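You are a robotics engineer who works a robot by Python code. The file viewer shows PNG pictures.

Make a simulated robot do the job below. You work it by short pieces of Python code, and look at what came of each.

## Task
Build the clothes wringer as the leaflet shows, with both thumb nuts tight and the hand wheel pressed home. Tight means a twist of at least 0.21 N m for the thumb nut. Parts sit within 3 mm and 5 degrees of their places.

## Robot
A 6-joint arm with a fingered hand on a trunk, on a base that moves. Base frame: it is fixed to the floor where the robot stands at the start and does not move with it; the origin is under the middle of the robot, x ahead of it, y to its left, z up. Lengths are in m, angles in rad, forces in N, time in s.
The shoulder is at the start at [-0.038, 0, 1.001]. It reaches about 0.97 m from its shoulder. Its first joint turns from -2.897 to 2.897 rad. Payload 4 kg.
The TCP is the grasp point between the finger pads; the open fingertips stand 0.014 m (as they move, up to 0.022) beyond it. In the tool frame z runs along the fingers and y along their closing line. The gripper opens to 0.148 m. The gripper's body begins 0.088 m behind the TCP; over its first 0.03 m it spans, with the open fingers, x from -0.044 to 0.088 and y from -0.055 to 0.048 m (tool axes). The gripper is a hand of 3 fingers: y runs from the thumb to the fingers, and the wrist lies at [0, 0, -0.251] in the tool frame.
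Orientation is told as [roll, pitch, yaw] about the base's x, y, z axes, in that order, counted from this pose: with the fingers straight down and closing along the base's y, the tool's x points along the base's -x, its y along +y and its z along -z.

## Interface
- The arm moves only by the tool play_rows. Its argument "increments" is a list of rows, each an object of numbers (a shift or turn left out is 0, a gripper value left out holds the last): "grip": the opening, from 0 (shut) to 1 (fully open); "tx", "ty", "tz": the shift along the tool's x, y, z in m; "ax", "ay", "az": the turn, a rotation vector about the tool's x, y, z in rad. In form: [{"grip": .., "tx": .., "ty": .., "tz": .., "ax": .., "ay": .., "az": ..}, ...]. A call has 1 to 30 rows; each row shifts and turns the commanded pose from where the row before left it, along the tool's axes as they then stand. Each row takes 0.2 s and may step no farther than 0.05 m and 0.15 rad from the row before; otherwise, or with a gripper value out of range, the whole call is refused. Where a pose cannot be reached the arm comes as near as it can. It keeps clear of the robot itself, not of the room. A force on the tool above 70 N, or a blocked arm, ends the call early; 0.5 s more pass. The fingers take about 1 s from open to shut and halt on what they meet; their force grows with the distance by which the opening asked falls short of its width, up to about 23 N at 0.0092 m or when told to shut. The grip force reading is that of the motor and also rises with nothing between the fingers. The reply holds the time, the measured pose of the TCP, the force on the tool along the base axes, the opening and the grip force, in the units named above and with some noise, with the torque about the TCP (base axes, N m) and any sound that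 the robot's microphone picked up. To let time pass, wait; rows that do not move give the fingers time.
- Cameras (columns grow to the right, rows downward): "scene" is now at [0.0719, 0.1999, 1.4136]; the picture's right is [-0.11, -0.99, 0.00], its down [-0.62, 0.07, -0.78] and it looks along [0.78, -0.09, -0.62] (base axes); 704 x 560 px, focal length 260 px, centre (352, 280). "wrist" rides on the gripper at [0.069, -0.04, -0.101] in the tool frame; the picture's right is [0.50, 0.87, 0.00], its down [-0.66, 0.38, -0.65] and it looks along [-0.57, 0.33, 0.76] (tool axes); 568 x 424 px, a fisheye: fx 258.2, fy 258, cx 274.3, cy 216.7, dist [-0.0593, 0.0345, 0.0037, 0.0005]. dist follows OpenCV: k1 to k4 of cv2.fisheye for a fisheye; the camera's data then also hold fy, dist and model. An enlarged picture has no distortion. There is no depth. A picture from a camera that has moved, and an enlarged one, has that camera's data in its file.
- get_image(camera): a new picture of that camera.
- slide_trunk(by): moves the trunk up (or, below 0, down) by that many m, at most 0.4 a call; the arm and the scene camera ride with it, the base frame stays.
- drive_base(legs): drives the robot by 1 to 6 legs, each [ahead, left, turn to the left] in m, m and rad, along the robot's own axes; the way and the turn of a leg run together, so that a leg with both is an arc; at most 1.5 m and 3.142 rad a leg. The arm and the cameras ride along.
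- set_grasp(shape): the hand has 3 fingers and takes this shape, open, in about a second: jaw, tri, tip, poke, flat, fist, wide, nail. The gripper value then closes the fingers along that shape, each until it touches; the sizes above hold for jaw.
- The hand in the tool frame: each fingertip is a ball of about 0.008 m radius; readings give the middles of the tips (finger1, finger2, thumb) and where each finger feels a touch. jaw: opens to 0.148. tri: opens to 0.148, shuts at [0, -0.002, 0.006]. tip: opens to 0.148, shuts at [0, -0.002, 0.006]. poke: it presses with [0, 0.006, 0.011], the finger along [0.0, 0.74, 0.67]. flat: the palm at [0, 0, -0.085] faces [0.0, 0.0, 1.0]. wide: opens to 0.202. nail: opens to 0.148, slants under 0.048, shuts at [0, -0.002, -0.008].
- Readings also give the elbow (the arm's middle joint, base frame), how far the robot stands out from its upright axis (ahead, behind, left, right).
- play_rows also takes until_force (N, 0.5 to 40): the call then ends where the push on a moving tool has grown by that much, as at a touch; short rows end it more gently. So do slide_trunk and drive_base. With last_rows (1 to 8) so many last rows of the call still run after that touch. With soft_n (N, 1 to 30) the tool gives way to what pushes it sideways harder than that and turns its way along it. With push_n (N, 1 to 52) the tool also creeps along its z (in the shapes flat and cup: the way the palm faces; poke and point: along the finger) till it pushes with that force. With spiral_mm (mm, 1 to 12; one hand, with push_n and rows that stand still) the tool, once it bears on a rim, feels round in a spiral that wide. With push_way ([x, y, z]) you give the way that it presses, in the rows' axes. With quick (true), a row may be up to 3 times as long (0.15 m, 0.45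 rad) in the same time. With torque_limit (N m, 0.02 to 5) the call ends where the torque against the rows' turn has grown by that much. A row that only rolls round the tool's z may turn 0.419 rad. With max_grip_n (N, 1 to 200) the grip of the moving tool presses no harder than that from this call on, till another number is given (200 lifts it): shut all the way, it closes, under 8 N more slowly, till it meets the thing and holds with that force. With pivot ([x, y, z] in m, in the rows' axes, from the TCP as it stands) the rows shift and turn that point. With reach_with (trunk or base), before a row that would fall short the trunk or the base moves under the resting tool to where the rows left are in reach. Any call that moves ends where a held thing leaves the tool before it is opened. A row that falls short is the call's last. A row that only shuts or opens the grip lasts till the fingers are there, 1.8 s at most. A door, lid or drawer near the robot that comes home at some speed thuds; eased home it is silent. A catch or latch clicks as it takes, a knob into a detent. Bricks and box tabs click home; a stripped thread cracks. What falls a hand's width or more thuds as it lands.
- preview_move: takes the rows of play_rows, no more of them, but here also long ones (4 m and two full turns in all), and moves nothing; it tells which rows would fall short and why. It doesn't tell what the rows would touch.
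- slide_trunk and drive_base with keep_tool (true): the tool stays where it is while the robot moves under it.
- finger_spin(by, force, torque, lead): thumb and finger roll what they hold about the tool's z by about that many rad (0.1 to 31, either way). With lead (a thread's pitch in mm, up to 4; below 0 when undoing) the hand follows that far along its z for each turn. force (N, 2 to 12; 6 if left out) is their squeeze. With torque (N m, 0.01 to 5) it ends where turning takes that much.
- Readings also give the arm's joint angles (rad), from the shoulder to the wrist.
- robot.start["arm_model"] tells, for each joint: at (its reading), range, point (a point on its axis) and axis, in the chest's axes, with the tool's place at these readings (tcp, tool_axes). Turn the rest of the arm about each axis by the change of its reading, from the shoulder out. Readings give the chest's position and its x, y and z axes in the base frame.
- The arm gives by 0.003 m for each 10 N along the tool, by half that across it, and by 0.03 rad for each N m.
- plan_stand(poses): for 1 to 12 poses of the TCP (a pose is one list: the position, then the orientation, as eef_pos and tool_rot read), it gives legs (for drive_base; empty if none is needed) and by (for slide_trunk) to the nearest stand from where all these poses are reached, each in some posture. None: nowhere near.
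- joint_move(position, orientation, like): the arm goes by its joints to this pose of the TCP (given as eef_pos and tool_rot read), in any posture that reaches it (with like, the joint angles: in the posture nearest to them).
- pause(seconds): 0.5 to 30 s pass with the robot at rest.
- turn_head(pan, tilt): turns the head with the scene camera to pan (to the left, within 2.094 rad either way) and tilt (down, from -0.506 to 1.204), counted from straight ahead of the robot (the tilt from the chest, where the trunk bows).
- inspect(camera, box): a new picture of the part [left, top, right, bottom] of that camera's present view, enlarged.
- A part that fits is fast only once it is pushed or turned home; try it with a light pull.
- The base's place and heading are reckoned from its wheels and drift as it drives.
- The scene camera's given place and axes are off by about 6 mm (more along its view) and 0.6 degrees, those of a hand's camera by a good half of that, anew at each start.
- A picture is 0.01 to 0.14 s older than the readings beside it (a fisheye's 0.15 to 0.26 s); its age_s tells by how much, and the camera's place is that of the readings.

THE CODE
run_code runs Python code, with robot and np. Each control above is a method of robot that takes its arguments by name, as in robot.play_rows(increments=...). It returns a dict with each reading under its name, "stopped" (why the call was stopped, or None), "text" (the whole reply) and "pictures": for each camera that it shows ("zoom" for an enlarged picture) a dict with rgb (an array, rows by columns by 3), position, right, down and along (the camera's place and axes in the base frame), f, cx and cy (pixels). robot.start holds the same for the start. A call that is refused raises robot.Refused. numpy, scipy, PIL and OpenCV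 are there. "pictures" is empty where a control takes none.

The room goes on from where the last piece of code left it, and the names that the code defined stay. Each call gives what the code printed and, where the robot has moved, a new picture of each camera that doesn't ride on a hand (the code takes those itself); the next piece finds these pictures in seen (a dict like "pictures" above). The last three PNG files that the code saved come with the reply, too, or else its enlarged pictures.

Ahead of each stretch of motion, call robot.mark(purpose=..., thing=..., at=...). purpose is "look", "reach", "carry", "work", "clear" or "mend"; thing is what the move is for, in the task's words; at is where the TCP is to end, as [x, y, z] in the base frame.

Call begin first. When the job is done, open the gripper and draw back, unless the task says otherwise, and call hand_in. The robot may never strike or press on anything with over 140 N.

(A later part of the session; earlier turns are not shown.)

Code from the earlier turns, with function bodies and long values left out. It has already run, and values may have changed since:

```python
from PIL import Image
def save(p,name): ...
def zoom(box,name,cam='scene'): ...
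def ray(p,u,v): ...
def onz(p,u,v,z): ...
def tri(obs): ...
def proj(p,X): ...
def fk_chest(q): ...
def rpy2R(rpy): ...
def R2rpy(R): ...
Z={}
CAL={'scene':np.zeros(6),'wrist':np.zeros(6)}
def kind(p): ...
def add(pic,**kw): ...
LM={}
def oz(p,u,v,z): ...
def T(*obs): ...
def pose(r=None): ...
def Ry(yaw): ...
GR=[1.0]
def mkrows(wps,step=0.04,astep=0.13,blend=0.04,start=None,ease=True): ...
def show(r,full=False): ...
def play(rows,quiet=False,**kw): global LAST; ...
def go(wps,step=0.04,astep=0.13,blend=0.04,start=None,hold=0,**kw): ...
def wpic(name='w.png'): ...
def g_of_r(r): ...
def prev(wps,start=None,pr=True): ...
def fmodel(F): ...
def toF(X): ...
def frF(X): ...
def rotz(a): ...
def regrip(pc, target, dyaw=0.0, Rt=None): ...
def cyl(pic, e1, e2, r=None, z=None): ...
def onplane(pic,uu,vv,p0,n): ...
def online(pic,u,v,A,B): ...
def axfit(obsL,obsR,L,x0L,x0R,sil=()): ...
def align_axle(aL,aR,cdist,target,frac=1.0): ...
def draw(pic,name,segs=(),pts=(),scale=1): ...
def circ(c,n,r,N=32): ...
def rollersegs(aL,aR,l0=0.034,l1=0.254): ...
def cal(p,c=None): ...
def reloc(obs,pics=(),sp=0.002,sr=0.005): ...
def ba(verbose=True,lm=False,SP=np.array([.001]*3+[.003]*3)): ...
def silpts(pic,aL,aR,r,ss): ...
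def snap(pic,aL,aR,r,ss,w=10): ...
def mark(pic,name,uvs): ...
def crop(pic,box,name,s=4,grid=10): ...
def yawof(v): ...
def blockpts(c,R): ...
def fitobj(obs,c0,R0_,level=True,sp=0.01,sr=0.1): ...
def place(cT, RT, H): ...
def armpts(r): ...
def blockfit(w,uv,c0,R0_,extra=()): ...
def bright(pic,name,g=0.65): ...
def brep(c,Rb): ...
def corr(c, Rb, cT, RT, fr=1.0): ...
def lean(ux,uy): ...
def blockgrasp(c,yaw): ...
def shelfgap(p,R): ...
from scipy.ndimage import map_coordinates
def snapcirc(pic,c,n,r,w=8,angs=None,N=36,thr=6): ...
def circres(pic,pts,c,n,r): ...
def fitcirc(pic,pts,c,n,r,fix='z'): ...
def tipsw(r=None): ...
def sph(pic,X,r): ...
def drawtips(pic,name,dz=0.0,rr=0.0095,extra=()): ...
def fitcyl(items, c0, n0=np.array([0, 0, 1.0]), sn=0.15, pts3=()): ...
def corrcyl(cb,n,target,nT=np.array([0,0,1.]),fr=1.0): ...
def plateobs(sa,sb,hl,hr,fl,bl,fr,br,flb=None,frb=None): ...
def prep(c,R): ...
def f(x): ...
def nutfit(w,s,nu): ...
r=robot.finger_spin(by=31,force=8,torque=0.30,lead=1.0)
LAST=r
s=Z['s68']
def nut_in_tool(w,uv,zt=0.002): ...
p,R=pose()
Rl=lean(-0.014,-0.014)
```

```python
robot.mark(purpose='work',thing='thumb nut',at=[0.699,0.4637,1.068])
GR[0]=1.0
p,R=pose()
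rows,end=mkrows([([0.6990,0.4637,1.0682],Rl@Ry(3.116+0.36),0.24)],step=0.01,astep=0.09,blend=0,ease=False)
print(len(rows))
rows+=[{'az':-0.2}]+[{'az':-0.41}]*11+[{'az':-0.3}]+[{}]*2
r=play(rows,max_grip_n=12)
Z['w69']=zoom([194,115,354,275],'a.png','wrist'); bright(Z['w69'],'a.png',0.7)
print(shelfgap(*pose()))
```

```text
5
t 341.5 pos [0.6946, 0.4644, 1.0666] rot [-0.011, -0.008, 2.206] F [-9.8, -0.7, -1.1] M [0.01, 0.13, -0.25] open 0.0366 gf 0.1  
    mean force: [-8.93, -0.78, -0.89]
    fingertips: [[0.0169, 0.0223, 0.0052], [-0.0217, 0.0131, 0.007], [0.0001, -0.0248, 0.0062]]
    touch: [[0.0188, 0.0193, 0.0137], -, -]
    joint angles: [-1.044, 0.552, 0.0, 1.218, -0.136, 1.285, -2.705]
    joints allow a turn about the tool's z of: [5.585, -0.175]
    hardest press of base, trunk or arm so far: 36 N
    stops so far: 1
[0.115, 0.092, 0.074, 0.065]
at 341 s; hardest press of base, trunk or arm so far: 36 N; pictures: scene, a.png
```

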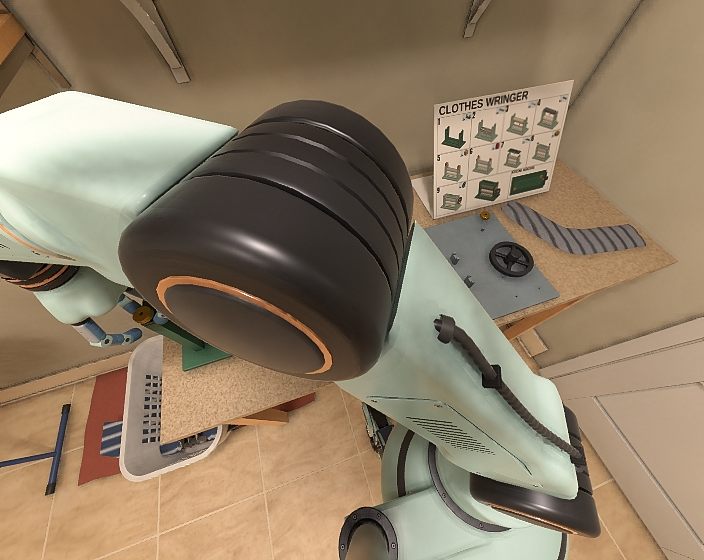

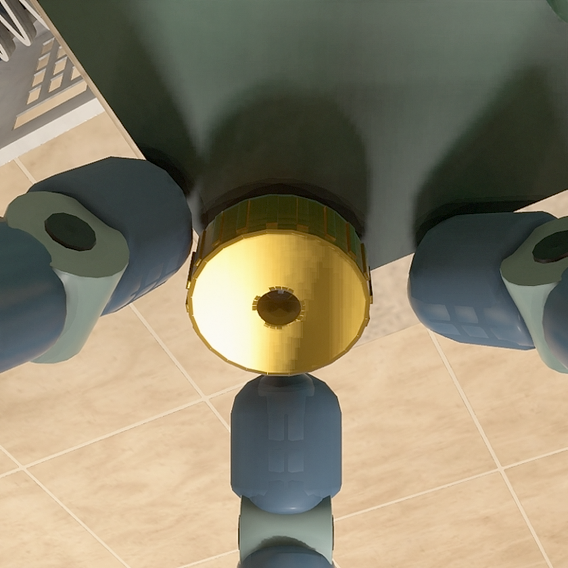

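```python
robot.mark(purpose='mend',thing='thumb nut',at=[0.699,0.4637,1.071])
p,R=pose()
r=go([([0.6985,0.4640,1.0718],Rl@Ry(2.206-0.2))],step=0.002,astep=0.07,blend=0,hold=3)
Z['w70']=zoom([194,115,354,275],'a.png','wrist'); bright(Z['w70'],'a.png',0.7)
Z['s70']=zoom([105,275,175,345],'b.png'); bright(Z['s70'],'b.png',0.7)
```

```text
t 343.3 pos [0.7029, 0.4624, 1.073] rot [-0.026, -0.004, 2.006] F [-0.1, 0.5, 0.5] M [0.01, 0.0, -0.01] open 0.0362 gf 0.0  
    mean force: [0.16, 0.04, -0.07]
    fingertips: [[0.0225, 0.0118, 0.0055], [-0.0217, 0.0131, 0.007], [0.0001, -0.0248, 0.0062]]
    joint angles: [-1.04, 0.545, 0.0, 1.211, -0.152, 1.285, -2.506]
    joints allow a turn about the tool's z of: [5.411, -0.349]
    hardest press of base, trunk or arm so far: 36 N
    stops so far: 1
   err mm [ 4.4 -1.6  1.2] rot mrad [ 0.6 -7.9 -0.1]
at 343 s; hardest press of base, trunk or arm so far: 36 N; pictures: scene, a.png, b.png
```

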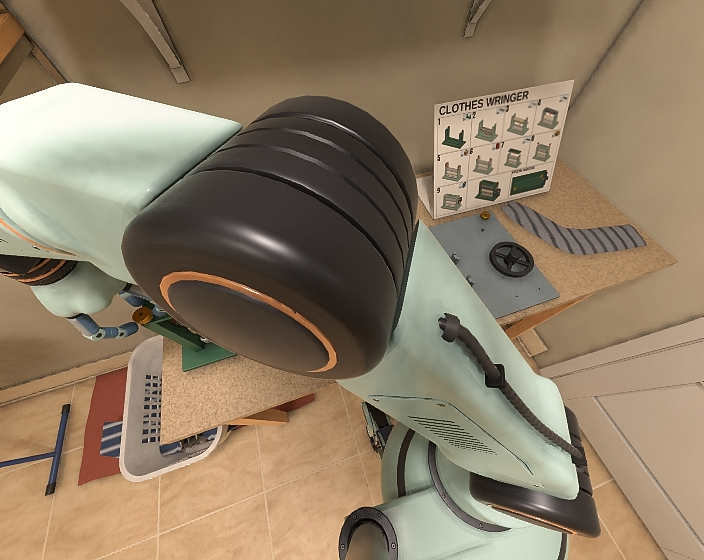

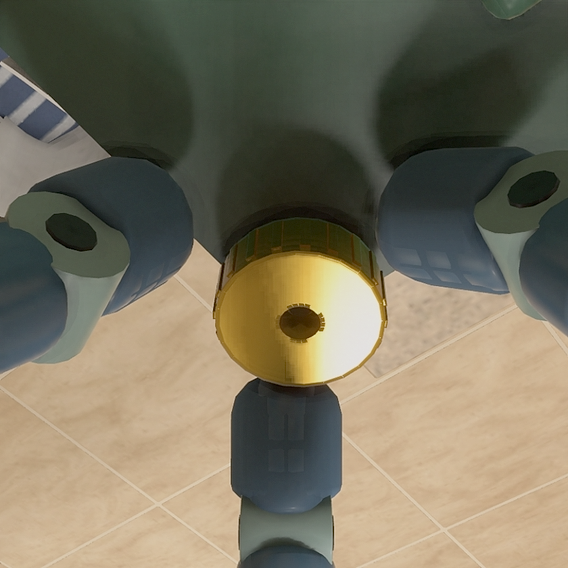

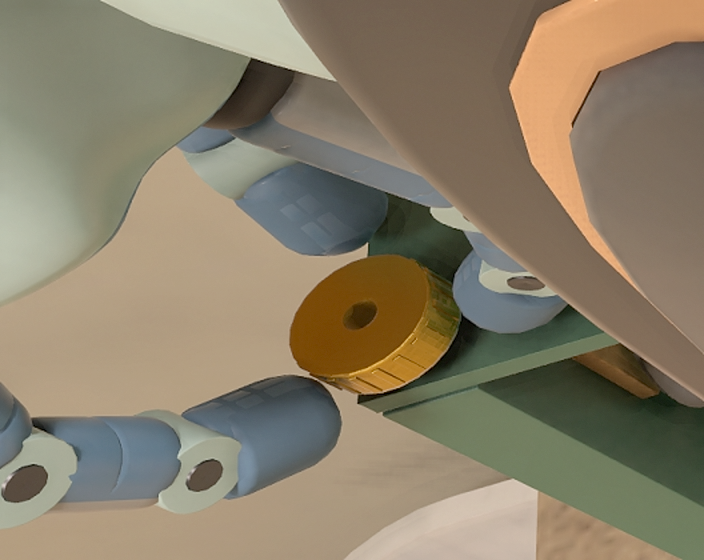

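```python
c,cc=nut_in_tool(Z['w70'],(300,322),0.006)
c,cc=nut_in_tool(Z['w69'],(278,306),0.0)
for k,uv in (('w62',(296,250)),('w66',(298.5,331))):
    w=Z[k]; print(k)
p,R=pose(); print(p)
```

```text
by depth [-0.0015  0.0031  0.006 ] [0.6996 0.4626 1.0669] by size [-0.0034  0.0036  0.0086] [0.6984 0.4641 1.0643]
by depth [ 0.001  -0.0006  0.    ] [0.7039 0.4617 1.073 ] by size [-0.0021  0.0021  0.0055] [0.7002 0.4634 1.0675]
w62
w66
[0.7029 0.4624 1.073 ]
at 343 s; hardest press of base, trunk or arm so far: 36 N; pictures: none, as the robot has not moved
```

```python
robot.mark(purpose='work',thing='thumb nut',at=[0.699,0.4635,1.070])
p,R=pose()
r=go([([0.6988,0.4635,1.0700],Rl@Ry(2.006))],step=0.002,blend=0,hold=1)
r=play([{'grip':0.0}],max_grip_n=12)
r=play([{},{}])
Z['w71']=zoom([194,115,354,275],'a.png','wrist'); bright(Z['w71'],'a.png',0.7)
```

```text
t 344.4 pos [0.6979, 0.4644, 1.07] rot [-0.02, -0.009, 2.006] F [-0.7, -0.4, -0.3] M [0.02, 0.01, -0.02] open 0.0361 gf 0.1  
    fingertips: [[0.0229, 0.0129, 0.0066], [-0.0217, 0.0131, 0.007], [0.0001, -0.0248, 0.0062]]
    joint angles: [-1.044, 0.546, 0.0, 1.22, -0.143, 1.278, -2.503]
    joints allow a turn about the tool's z of: [5.411, -0.524]
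    hardest press of base, trunk or arm so far: 36 N
    stops so far: 1
   err mm [-0.9  0.9  0. ] rot mrad [ 2.6 -0.3 -0.1]
t 345.5 pos [0.698, 0.4642, 1.0697] rot [-0.02, -0.009, 2.006] F [-0.1, -1.5, 0.6] M [-0.02, -0.01, 0.01] open 0.024 gf 8.2  
    mean force: [-0.17, -0.19, 0.28]
    fingertips: [[0.0169, 0.0092, 0.0062], [-0.0152, 0.0093, 0.0057], [0.0002, -0.0191, 0.0052]]
    touch: [[0.013, 0.0058, 0.0058], [-0.0109, 0.0051, 0.0061], [-0.0008, -0.0134, 0.0046]]
    joint angles: [-1.044, 0.546, 0.0, 1.22, -0.143, 1.278, -2.503]
    joints allow a turn about the tool's z of: [5.411, -0.524]
    hardest press of base, trunk or arm so far: 36 N
    stops so far: 1
t 346.1 pos [0.6981, 0.4642, 1.0697] rot [-0.02, -0.009, 2.006] F [-0.2, -0.6, 0.2] M [-0.04, -0.03, -0.01] open 0.0233 gf 8.6  
    mean force: [-0.31, -0.99, 0.04]
    fingertips: [[0.0169, 0.0092, 0.0062], [-0.0153, 0.0095, 0.0054], [0.0001, -0.0196, 0.0062]]
    touch: [[0.0135, 0.0062, 0.0063], [-0.0118, 0.0052, 0.0057], [-0.0002, -0.0132, 0.0049]]
    joint angles: [-1.044, 0.546, 0.0, 1.22, -0.145, 1.278, -2.503]
    joints allow a turn about the tool's z of: [5.411, -0.524]
    hardest press of base, trunk or arm so far: 36 N
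    stops so far: 1
at 346 s; hardest press of base, trunk or arm so far: 36 N; pictures: scene, a.png
```

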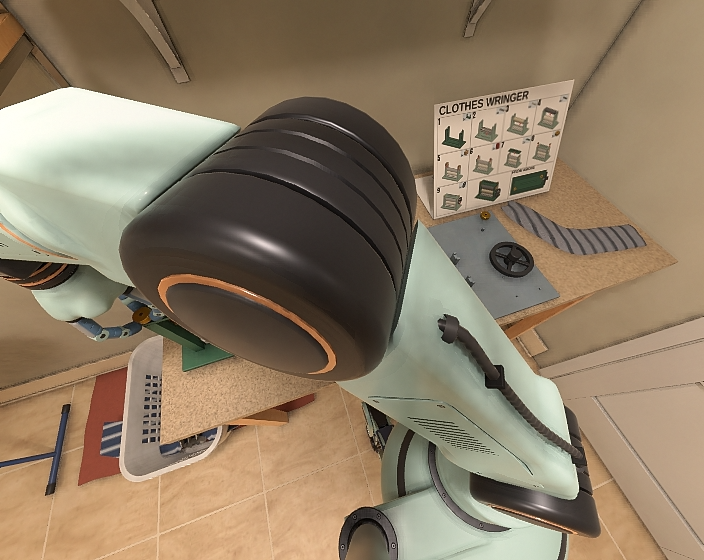

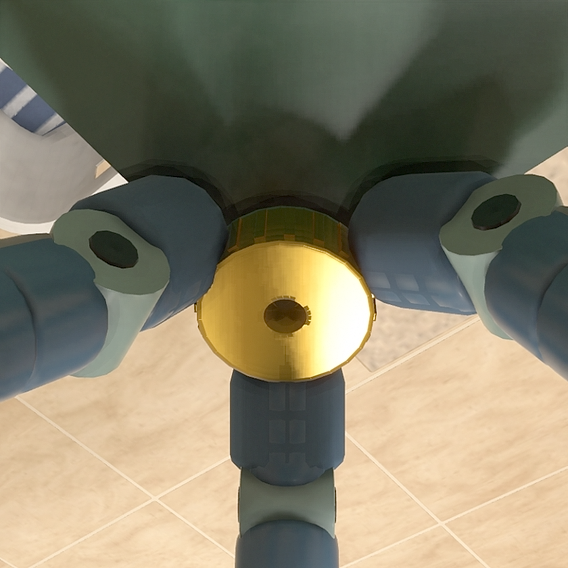

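```python
r=play([{'az':0.1}]+[{'az':0.2}]*25+[{'az':0.1}],torque_limit=0.3)
Z['w72']=zoom([194,115,354,275],'a.png','wrist'); bright(Z['w72'],'a.png',0.7)
Z['s72']=zoom([105,275,175,345],'b.png'); bright(Z['s72'],'b.png',0.7)
```

```text
t 352.0 pos [0.6985, 0.4629, 1.0683] rot [-0.016, 0.01, 3.089] F [-2.0, -5.8, 1.1] M [-0.06, 0.02, 0.17] open 0.0227 gf 11.8  
    fingertips: [[0.018, 0.0083, 0.0061], [-0.0141, 0.0114, 0.0048], [-0.0006, -0.0192, 0.0046]]
    touch: [[0.0137, 0.0054, 0.0066], [-0.0111, 0.0062, 0.0048], [0.0005, -0.0149, 0.0051]]
    joint angles: [-1.042, 0.545, 0.0, 1.223, -0.141, 1.278, 2.695]
    joints allow a turn about the tool's z of: [0.175, -5.585]
    hardest press of base, trunk or arm so far: 36 N
    stops so far: 1
at 352 s; hardest press of base, trunk or arm so far: 36 N; pictures: scene, a.png, b.png
```

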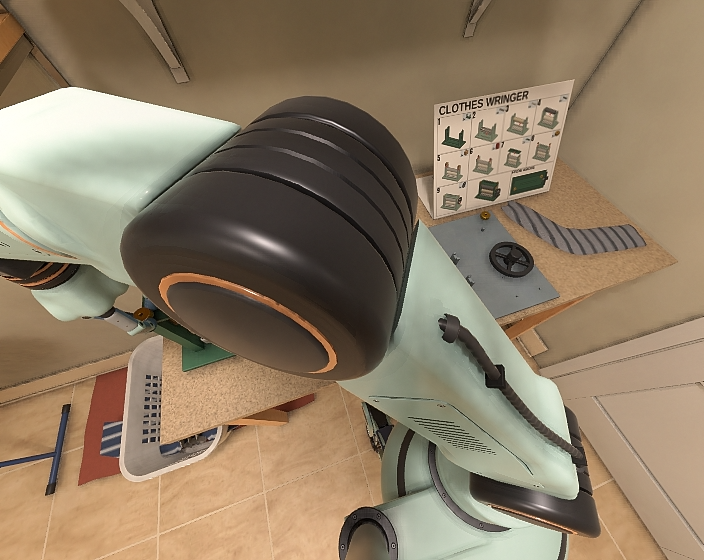

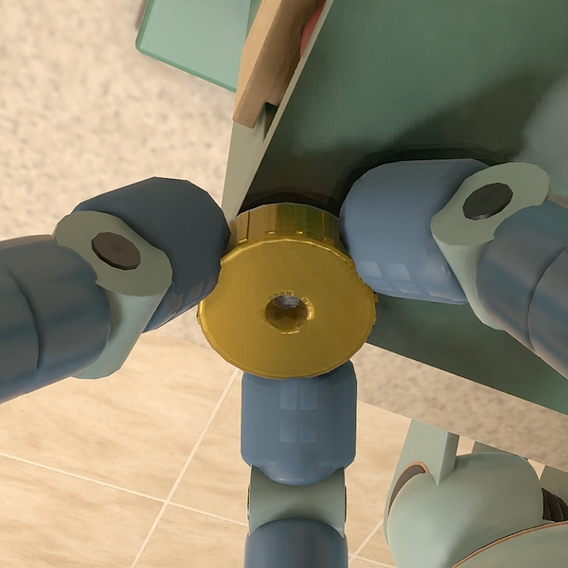

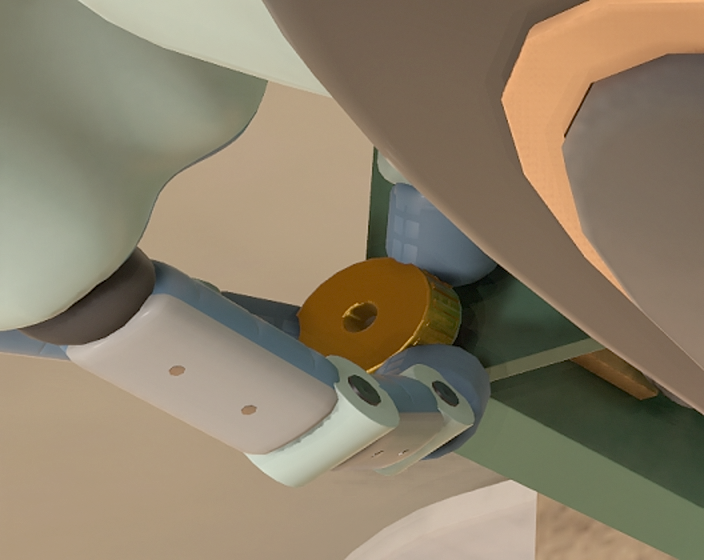

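```python
p,R=pose()
up_=R.T@np.array([0,-0.0005,0.0015])
rows=[{'grip':0.24,'az':-0.05},{'tx':float(up_[0]),'ty':float(up_[1]),'tz':float(up_[2])},{'az':-0.25}]+[{'az':-0.41}]*5+[{'az':-0.2}]
r=play([{'grip':0.24}]); r=play([{'tx':float(up_[0]),'ty':float(up_[1]),'tz':float(up_[2]),'az':-0.14}]+[{'az':-0.41}]*5+[{'az':-0.25}])
r=play([{'grip':0.0}],max_grip_n=22)
r=play([{},{}])
Z['w73']=zoom([234,165,314,245],'a.png','wrist'); bright(Z['w73'],'a.png',0.7)
```

```text
t 353.9 pos [0.6983, 0.4627, 1.0681] rot [-0.016, 0.01, 3.089] F [0.7, 0.2, -0.3] M [-0.05, 0.0, 0.01] open 0.0362 gf 0.1  
    mean force: [0.26, -0.78, 0.33]
    fingertips: [[0.0221, 0.0135, 0.0061], [-0.0217, 0.0135, 0.0057], [0.0, -0.0262, 0.0073]]
    joint angles: [-1.042, 0.543, 0.0, 1.227, -0.141, 1.276, 2.695]
    joints allow a turn about the tool's z of: [0.175, -5.585]
    hardest press of base, trunk or arm so far: 36 N
    stops so far: 1
t 355.6 pos [0.6988, 0.4647, 1.0722] rot [0.026, 0.004, -0.756] F [0.3, -0.1, 0.4] M [0.02, 0.02, 0.02] open 0.0356 gf 0.2  
    fingertips: [[0.0221, 0.0108, 0.006], [-0.0217, 0.0135, 0.0057], [0.0, -0.0262, 0.0073]]
    joint angles: [-1.042, 0.541, 0.0, 1.22, -0.143, 1.279, 0.257]
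    joints allow a turn about the tool's z of: [2.618, -3.142]
    hardest press of base, trunk or arm so far: 36 N
    stops so far: 1
t 357.1 pos [0.6987, 0.4637, 1.0728] rot [0.024, 0.003, -0.759] F [-0.6, 0.6, -0.1] M [-0.01, -0.01, -0.01] open 0.0236 gf 22.0  
    mean force: [0.33, 0.35, -0.01]
    fingertips: [[0.0149, 0.0084, 0.0049], [-0.0149, 0.0095, 0.0054], [-0.0004, -0.0183, 0.0055]]
    touch: [[0.0112, 0.0063, 0.005], [-0.012, 0.007, 0.0054], [0.0004, -0.0131, 0.0056]]
    joint angles: [-1.042, 0.541, 0.0, 1.222, -0.143, 1.278, 0.26]
    joints allow a turn about the tool's z of: [2.618, -3.142]
    hardest press of base, trunk or arm so far: 36 N
    stops so far: 1
t 357.8 pos [0.6987, 0.4637, 1.0729] rot [0.024, 0.003, -0.759] F [0.7, 0.3, -0.2] M [0.0, 0.0, -0.01] open 0.0236 gf 22.3  
    mean force: [0.03, 0.18, -0.07]
    fingertips: [[0.0149, 0.0084, 0.0049], [-0.0149, 0.0095, 0.0054], [-0.0004, -0.0183, 0.0055]]
    touch: [[0.0109, 0.0059, 0.0049], [-0.0121, 0.007, 0.0053], [0.0004, -0.0127, 0.0052]]
    joint angles: [-1.042, 0.541, 0.0, 1.222, -0.143, 1.278, 0.26]
    joints allow a turn about the tool's z of: [2.618, -3.142]
    hardest press of base, trunk or arm so far: 36 N
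    stops so far: 1
at 358 s; hardest press of base, trunk or arm so far: 36 N; pictures: scene, a.png
```

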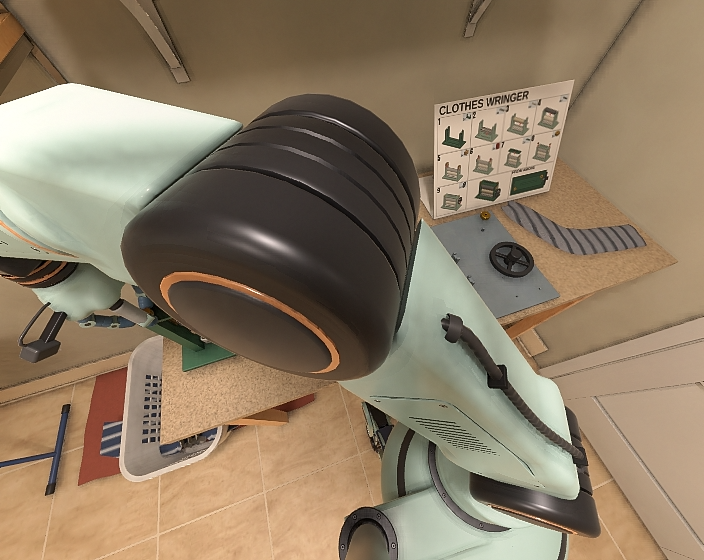

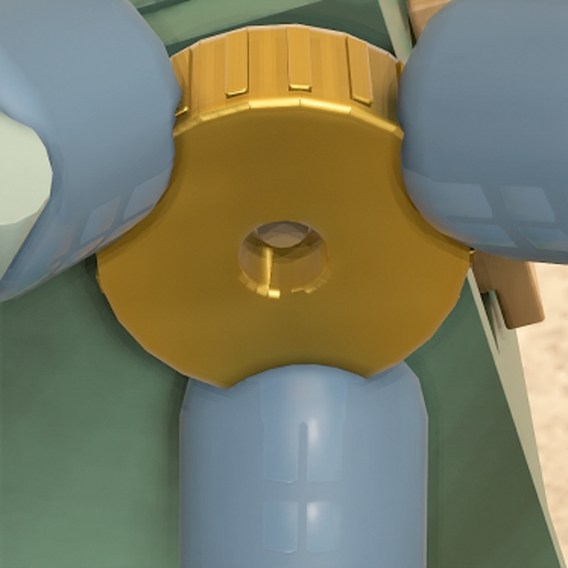

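```python
r=play([{'az':0.08}]*12,torque_limit=0.3)
Z['w74']=zoom([234,165,314,245],'a.png','wrist'); bright(Z['w74'],'a.png',0.7)
```

```text
t 362.3 pos [0.6969, 0.4621, 1.0711] rot [0.013, 0.02, -1.709] F [-5.3, -6.8, -0.1] M [-0.05, -0.02, 0.15] open 0.0236 gf 22.2  
    fingertips: [[0.0186, 0.006, 0.0061], [-0.0158, 0.007, 0.0055], [0.0009, -0.0154, 0.0037]]
    touch: [[0.015, 0.0048, 0.0063], [-0.0122, 0.0051, 0.0055], [-0.0003, -0.0111, 0.0036]]
    joint angles: [-1.045, 0.539, 0.0, 1.227, -0.145, 1.278, 1.215]
    joints allow a turn about the tool's z of: [1.745, -4.189]
    hardest press of base, trunk or arm so far: 36 N
    stops so far: 1
at 362 s; hardest press of base, trunk or arm so far: 36 N; pictures: scene, a.png
```

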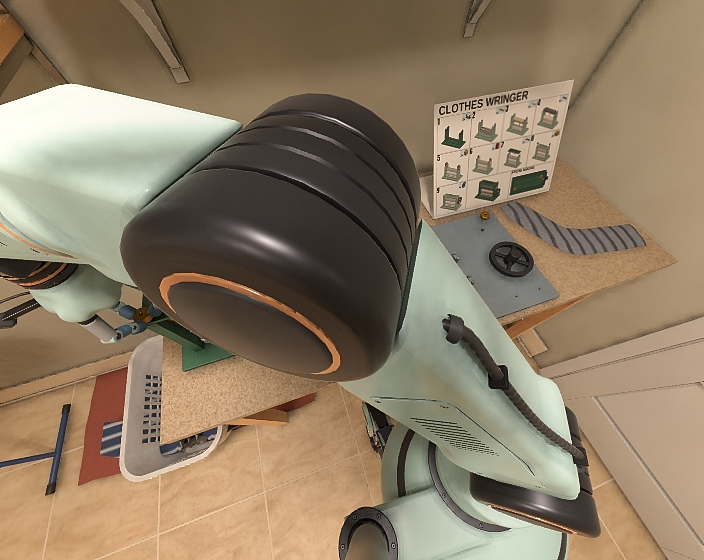

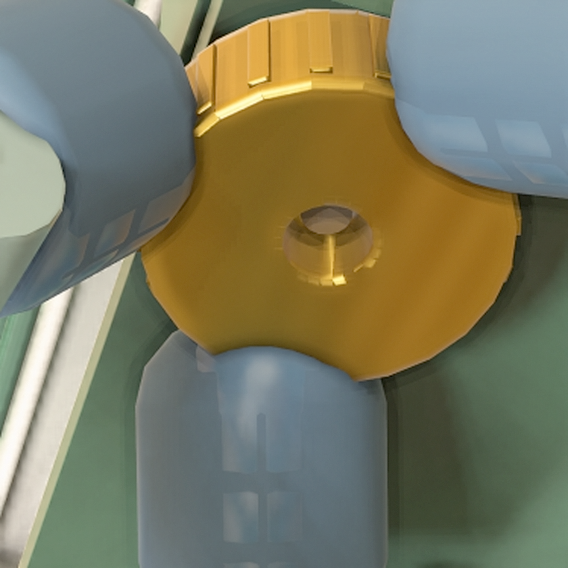

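```python
def unwrap(w,uv,name=None,z=1.0645,th=(-50,50)):
    w2={k:v for k,v in w.items() if k!='D'}; q=cal(w2); c=oz(w2,*uv,z)
    az0=np.degrees(np.arctan2(*(q['position']-c)[[1,0]]))
    A=np.radians(az0+np.linspace(th[0],th[1],800)); rows=[]
    for rr,dz in [(r_,0) for r_ in np.linspace(0.012,0.0141,50)]+[(0.0141,-d) for d in np.linspace(0,0.011,150)]:
        X=c+np.stack([rr*np.cos(A),rr*np.sin(A),dz+0*A],1); u=proj(q,X)
        rows.append(np.stack([map_coordinates(w['rgb'][...,k].astype(float),[u[:,1],u[:,0]],order=1,mode='nearest') for k in range(3)],1))
    print('cam azimuth',round(az0,1)); return (255*(np.array(rows)/255)**0.7).astype(np.uint8)
a=unwrap(Z['w73'],(283,258),z=1.067); b=unwrap(Z['w74'],(329,243),z=1.067)
Image.fromarray(np.vstack([a,b])).save('a.png')
Z['s74']=zoom([130,300,162,332],'b.png'); bright(Z['s74'],'b.png',0.7)
```

```text
cam azimuth 167.6
cam azimuth 115.4
at 362 s; hardest press of base, trunk or arm so far: 36 N; pictures: a.png, b.png
```

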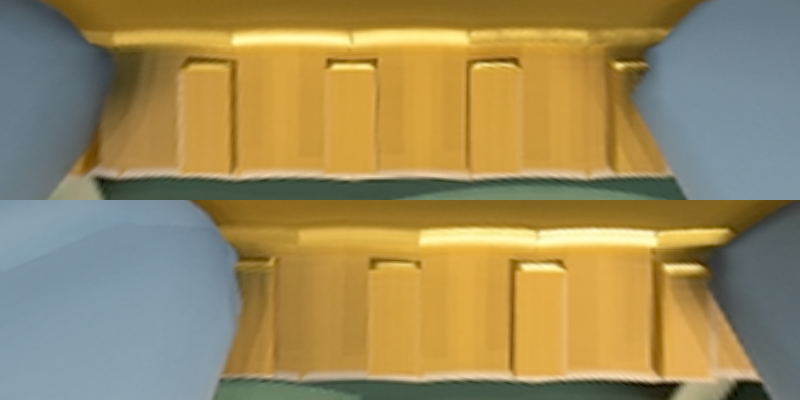

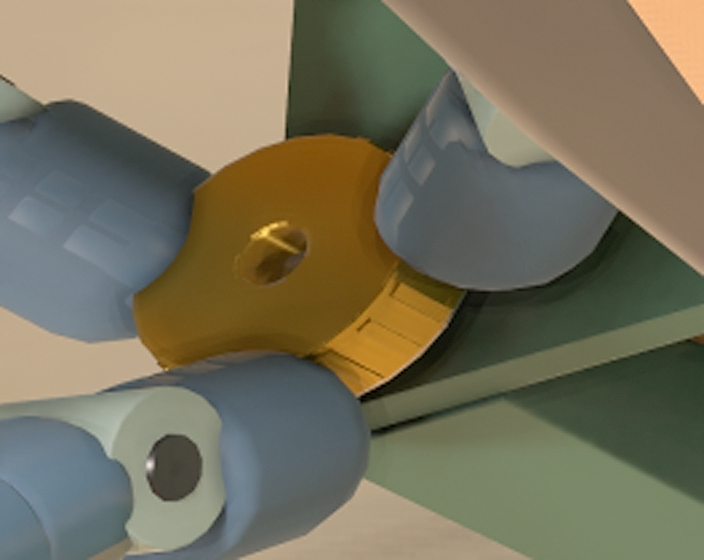

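```python
r=play([{'grip':0.24}])
r=go([([0.6986,0.4637,1.0692],Rl@Ry(-1.709+0.25))],step=0.002,astep=0.1,blend=0,hold=2)
Z['w75']=zoom([194,115,354,275],'a.png','wrist'); bright(Z['w75'],'a.png',0.7)
```

```text
t 364.1 pos [0.6951, 0.4612, 1.071] rot [0.013, 0.02, -1.711] F [-0.5, 0.4, -0.5] M [0.02, -0.02, 0.04] open 0.0371 gf 0.1  
    mean force: [-0.15, -0.48, 0.56]
    fingertips: [[0.0224, 0.0136, 0.0054], [-0.0231, 0.0133, 0.0066], [0.0006, -0.0255, 0.0045]]
    joint angles: [-1.047, 0.536, 0.0, 1.232, -0.145, 1.274, 1.218]
    joints allow a turn about the tool's z of: [1.745, -4.189]
    hardest press of base, trunk or arm so far: 36 N
    stops so far: 1
t 365.4 pos [0.7019, 0.466, 1.0695] rot [0.011, 0.011, -1.462] F [-0.3, 0.4, 0.4] M [-0.03, 0.03, 0.0] open 0.0368 gf 0.1  
    mean force: [0.09, -0.49, -0.28]
    fingertips: [[0.022, 0.0129, 0.006], [-0.0231, 0.0133, 0.0066], [0.0, -0.0254, 0.0059]]
    joint angles: [-1.038, 0.56, 0.0, 1.194, -0.14, 1.295, 0.956]
    joints allow a turn about the tool's z of: [1.92, -3.84]
    hardest press of base, trunk or arm so far: 36 N
    stops so far: 1
   err mm [3.3 2.3 0.3] rot mrad [-1.8  4.3 -3. ]
at 365 s; hardest press of base, trunk or arm so far: 36 N; pictures: scene, a.png
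```

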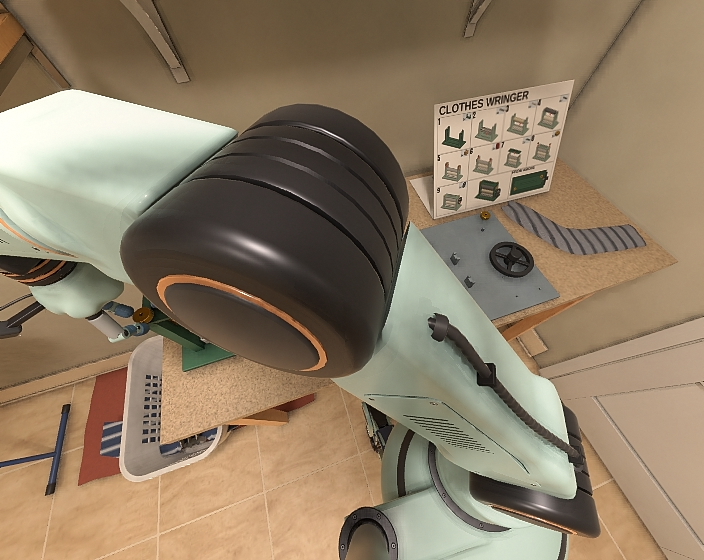

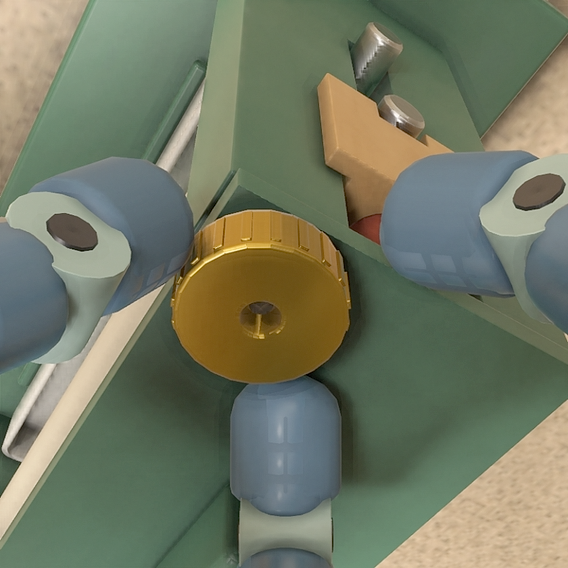

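```python
c,cc=nut_in_tool(Z['w75'],(262,318),0.0035)
p,R=pose()
r=go([([0.6984,0.4638,1.0693],R)],step=0.0015,blend=0,hold=2)
Z['w76']=zoom([194,115,354,275],'a.png','wrist'); bright(Z['w76'],'a.png',0.7)
```

```text
by depth [-0.0018 -0.0023  0.0035] [0.6999 0.464  1.066 ] by size [-0.0008 -0.003   0.0024] [0.699  0.4649 1.0671]
t 366.7 pos [0.6988, 0.4641, 1.0699] rot [0.009, 0.013, -1.465] F [0.4, 1.1, 1.0] M [0.02, -0.03, -0.02] open 0.0368 gf 0.0  
    mean force: [-0.36, -0.29, 0.34]
    fingertips: [[0.022, 0.0129, 0.006], [-0.0231, 0.0133, 0.0066], [0.0, -0.0254, 0.0059]]
    joint angles: [-1.042, 0.553, 0.0, 1.206, -0.141, 1.29, 0.962]
    joints allow a turn about the tool's z of: [1.92, -3.84]
    hardest press of base, trunk or arm so far: 36 N
    stops so far: 1
   err mm [0.4 0.3 0.6] rot mrad [ 1.8  2.2 -3. ]
at 367 s; hardest press of base, trunk or arm so far: 36 N; pictures: scene, a.png
```

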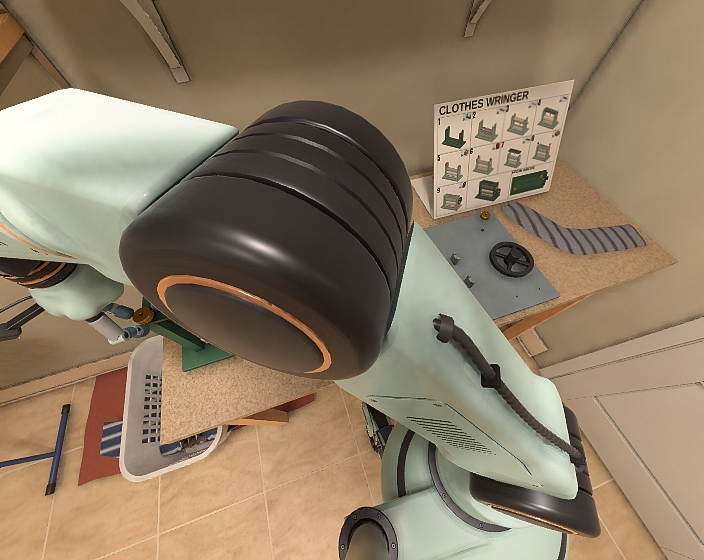

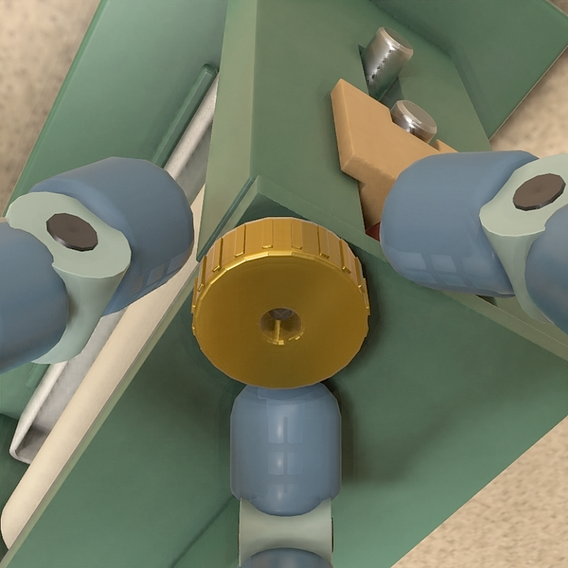

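```python
r=play([{'grip':0.0}],max_grip_n=200)
Z['w77']=zoom([234,165,314,245],'a.png','wrist')
r=play([{'az':0.06}]*8,torque_limit=0.28)
Z['w78']=zoom([234,165,314,245],'b.png','wrist'); bright(Z['w77'],'a.png',0.7); bright(Z['w78'],'b.png',0.7)
```

```text
t 367.8 pos [0.6989, 0.464, 1.0697] rot [0.009, 0.013, -1.465] F [-0.6, -0.4, -0.7] M [-0.01, 0.02, -0.02] open 0.0239 gf 15.2  
    mean force: [0.05, 0.0, 0.1]
    fingertips: [[0.0149, 0.0086, 0.0046], [-0.0185, 0.0097, 0.0061], [-0.0003, -0.0199, 0.0065]]
    touch: [[0.0102, 0.0059, 0.0042], [-0.0119, 0.008, 0.0062], [0.0, -0.014, 0.006]]
    joint angles: [-1.042, 0.553, 0.0, 1.206, -0.141, 1.29, 0.962]
    joints allow a turn about the tool's z of: [1.92, -3.84]
    hardest press of base, trunk or arm so far: 36 N
    stops so far: 1
t 369.9 pos [0.6983, 0.4652, 1.069] rot [0.008, 0.017, -1.941] F [0.9, 3.0, 0.4] M [0.0, -0.01, 0.22] open 0.0224 gf 23.3  
    fingertips: [[0.0156, 0.0034, 0.004], [-0.0144, 0.0145, 0.0048], [-0.0004, -0.017, 0.0054]]
    touch: [[0.0108, 0.0033, 0.0044], [-0.0095, 0.011, 0.0053], [-0.0003, -0.0124, 0.0056]]
    joint angles: [-1.044, 0.552, 0.0, 1.211, -0.145, 1.285, 1.443]
    joints allow a turn about the tool's z of: [1.571, -4.363]
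    hardest press of base, trunk or arm so far: 36 N
    stops so far: 1
at 370 s; hardest press of base, trunk or arm so far: 36 N; pictures: scene, a.png, b.png
```

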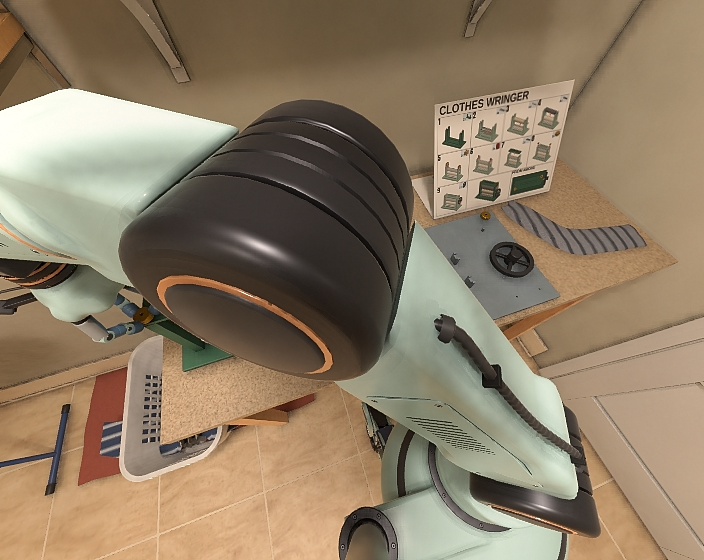

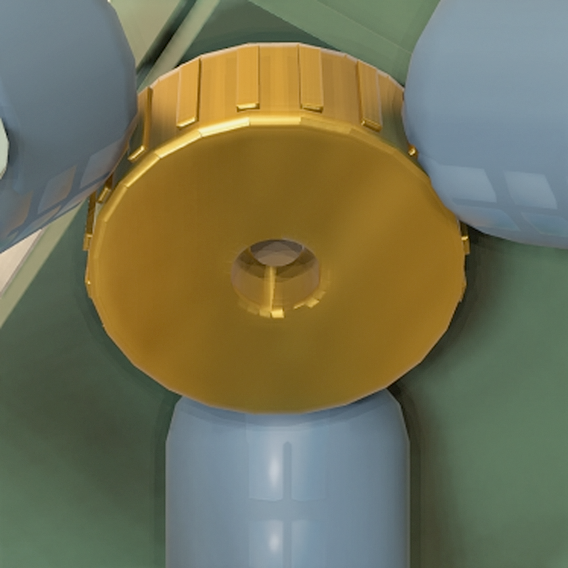

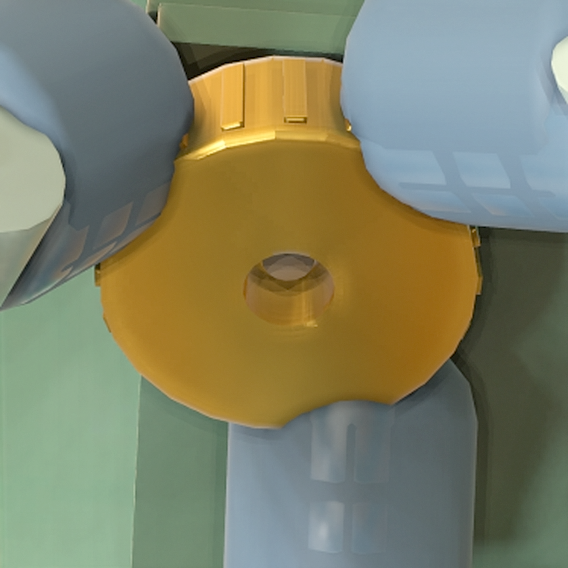

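```python
a=unwrap(Z['w77'],(276,277),z=1.067); b=unwrap(Z['w78'],(288,289),z=1.067)
Image.fromarray(np.vstack([a,b])).save('a.png')
```

```text
cam azimuth 126.1
cam azimuth 99.4
at 370 s; hardest press of base, trunk or arm so far: 36 N; pictures: a.png
```

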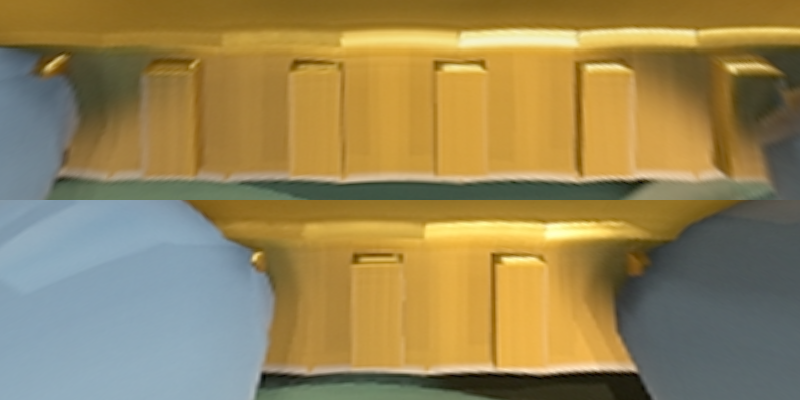

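```python
r=play([{'az':0.06}]*3,torque_limit=0.10)
Z['w79']=zoom([234,165,314,245],'b.png','wrist'); bright(Z['w79'],'b.png',0.7)
for i in range(4):
    q=robot.get_image(camera='wrist'); print({k:q[k] for k in q if k in('moment','contact_force','time')})
```

```text
t 371.0 pos [0.6988, 0.4654, 1.0682] rot [0.006, 0.016, -2.117] F [1.7, 3.8, -0.5] M [-0.1, 0.0, 0.34] open 0.0223 gf 22.2  
    fingertips: [[0.0152, 0.0045, 0.0044], [-0.0161, 0.0131, 0.0067], [-0.0004, -0.017, 0.0054]]
    touch: [[0.0099, 0.0051, 0.0035], [-0.0118, 0.0102, 0.006], [0.0006, -0.0113, 0.0049]]
    joint angles: [-1.045, 0.557, 0.0, 1.203, -0.148, 1.292, 1.621]
    joints allow a turn about the tool's z of: [1.396, -4.538]
    hardest press of base, trunk or arm so far: 36 N
    stops so far: 1
{}
{}
{}
{}
at 371 s; hardest press of base, trunk or arm so far: 36 N; pictures: scene, b.png
```

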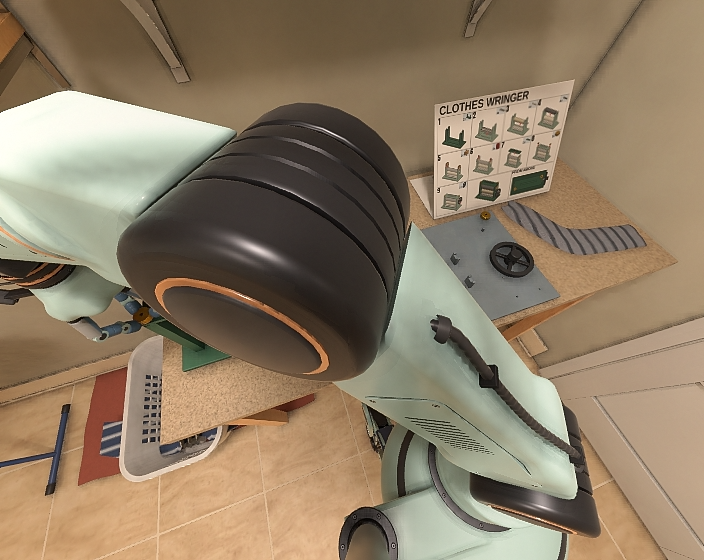

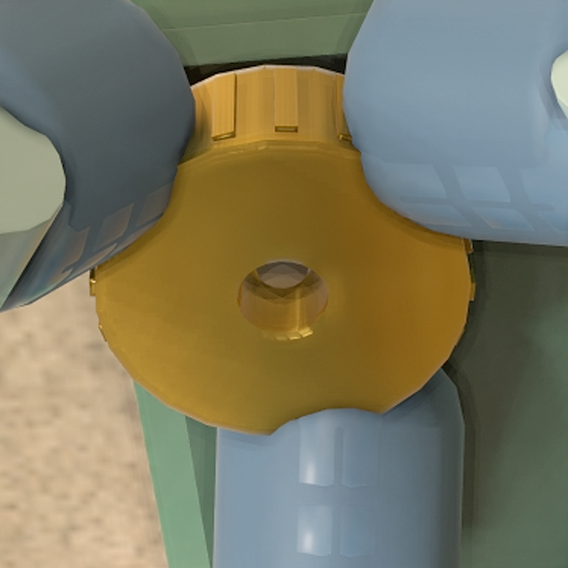

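```python
robot.mark(purpose='clear',thing='thumb nut',at=[0.697,0.461,1.105])
r=play([{'grip':0.3}])
p,R=pose()
RB=Ry(-np.pi/2); nB=np.array([0.891,-0.3775,0.883])
robot.mark(purpose='reach',thing='thumb nut',at=[0.891,-0.3775,0.885])
wps=[(p+[-0.002,-0.003,0.04],R,0.3),([0.72,0.33,1.125],Ry(-2.05),0.3),([0.80,0.0,1.11],Ry(-1.85),0.32),([0.885,-0.36,0.99],RB,0.36),([nB[0],nB[1],0.925],RB,0.36)]
prev(wps)
r=go(wps,step=0.045,blend=0.04,hold=2)
Z['w80']=zoom([194,95,354,255],'a.png','wrist'); bright(Z['w80'],'a.png',0.7)
Z['s80']=zoom([125,235,335,375],'b.png')
Z['s80n']=zoom([460,185,520,245],'c.png'); bright(Z['s80n'],'c.png',0.7)
```

```text
t 372.1 pos [0.697, 0.4638, 1.0698] rot [0.008, 0.016, -2.126] F [0.2, 1.0, 0.0] M [0.0, 0.03, -0.02] open 0.0462 gf 0.0  
    mean force: [0.89, 1.36, -0.83]
    fingertips: [[0.0282, 0.0145, 0.0058], [-0.0262, 0.0156, 0.0061], [-0.0004, -0.03, 0.0051]]
    joint angles: [-1.045, 0.552, 0.0, 1.21, -0.148, 1.29, 1.632]
    joints allow a turn about the tool's z of: [1.396, -4.538]
    hardest press of base, trunk or arm so far: 36 N
    stops so far: 1
every row is in reach
t 377.2 pos [0.8909, -0.3765, 0.9194] rot [-0.005, 0.004, -1.568] F [-0.1, -0.7, 0.7] M [0.02, 0.03, 0.01] open 0.0502 gf 0.0  
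    mean force: [-0.01, -0.18, -0.2]
    fingertips: [[0.0297, 0.0184, 0.0073], [-0.0293, 0.0171, 0.0061], [0.0004, -0.0341, 0.0057]]
    joint angles: [0.588, 0.74, 0.0, 1.225, 0.099, 1.056, -0.641]
    joints allow a turn about the tool's z of: [3.665, -2.269]
    hardest press of base, trunk or arm so far: 36 N
    stops so far: 1
   err mm [-0.1  1.  -5.6] rot mrad [4.  5.  2.8]
at 377 s; hardest press of base, trunk or arm so far: 36 N; pictures: scene, a.png, b.png, c.png
```

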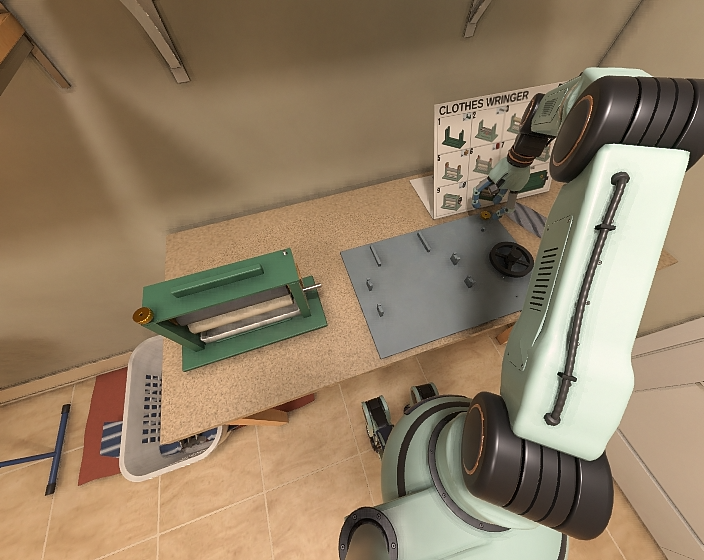

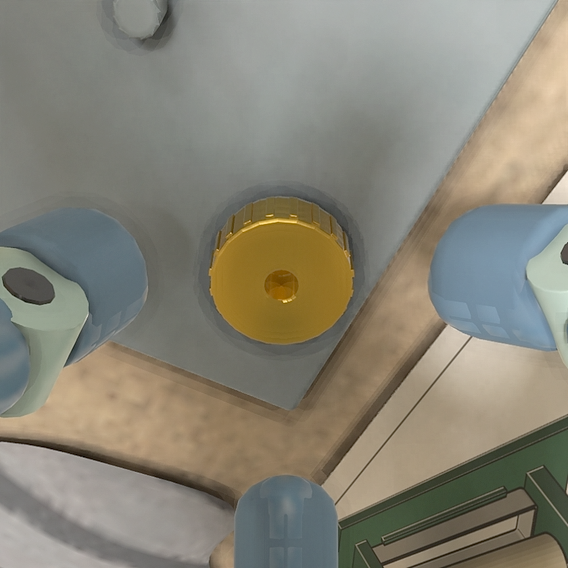

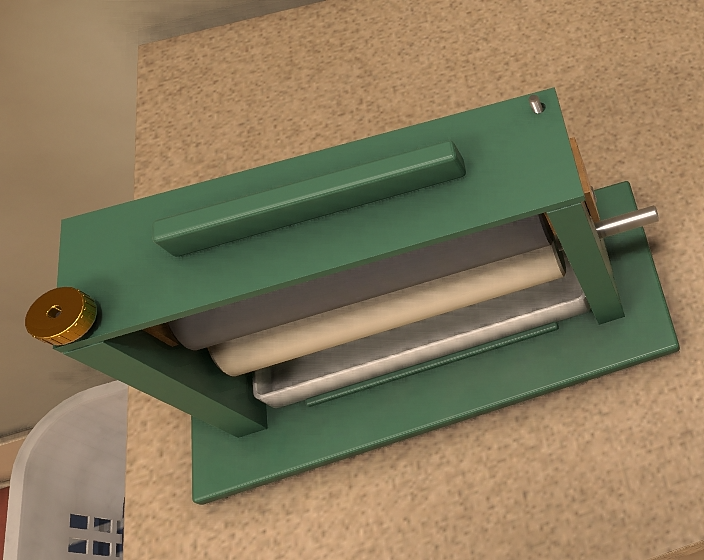

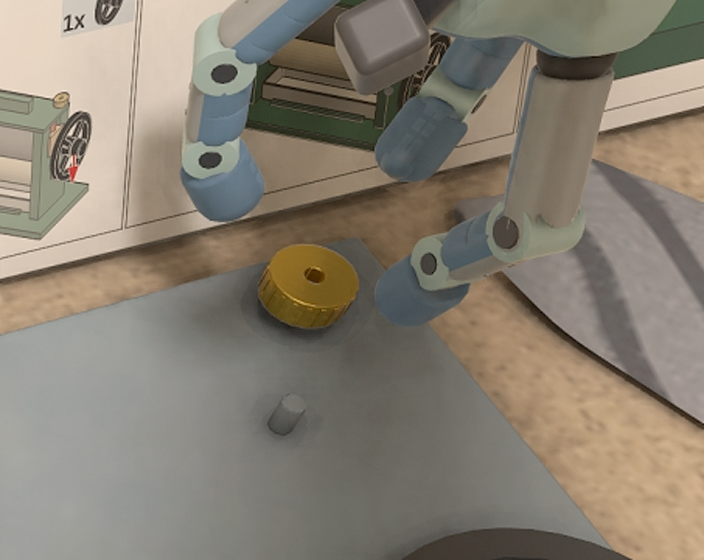

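```python
p,R=pose()
c,cc=nut_in_tool(Z['w80'],(281,286),p[2]-0.882)
tgt=np.array([c[0],c[1],0.8855])
r=go([([tgt[0],tgt[1],0.90],RB,0.3),(tgt,RB,0.29)],step=0.01,blend=0.0,hold=2,until_force=5)
Z['w81']=zoom([194,115,354,275],'a.png','wrist'); bright(Z['w81'],'a.png',0.7)
```

```text
by depth [-0.0008 -0.0003  0.0374] [ 0.8904 -0.3772  0.882 ] by size [-0.0006 -0.0005  0.0375] [ 0.8902 -0.377   0.8819]
t 379.6 pos [0.8939, -0.3775, 0.8863] rot [0.001, 0.002, -1.566] F [0.7, 0.2, 0.6] M [-0.03, 0.03, -0.02] open 0.0439 gf 0.0  
    mean force: [-0.05, 0.11, -0.41]
    fingertips: [[0.026, 0.0153, 0.0059], [-0.0253, 0.0155, 0.0053], [0.0, -0.0308, 0.0051]]
    joint angles: [0.585, 0.784, 0.0, 1.243, 0.106, 0.988, -0.646]
    joints allow a turn about the tool's z of: [3.665, -2.269]
    hardest press of base, trunk or arm so far: 36 N
    stops so far: 1
   err mm [ 3.5 -0.3  0.8] rot mrad [ 2.  -1.   4.8]
at 380 s; hardest press of base, trunk or arm so far: 36 N; pictures: scene, a.png
```

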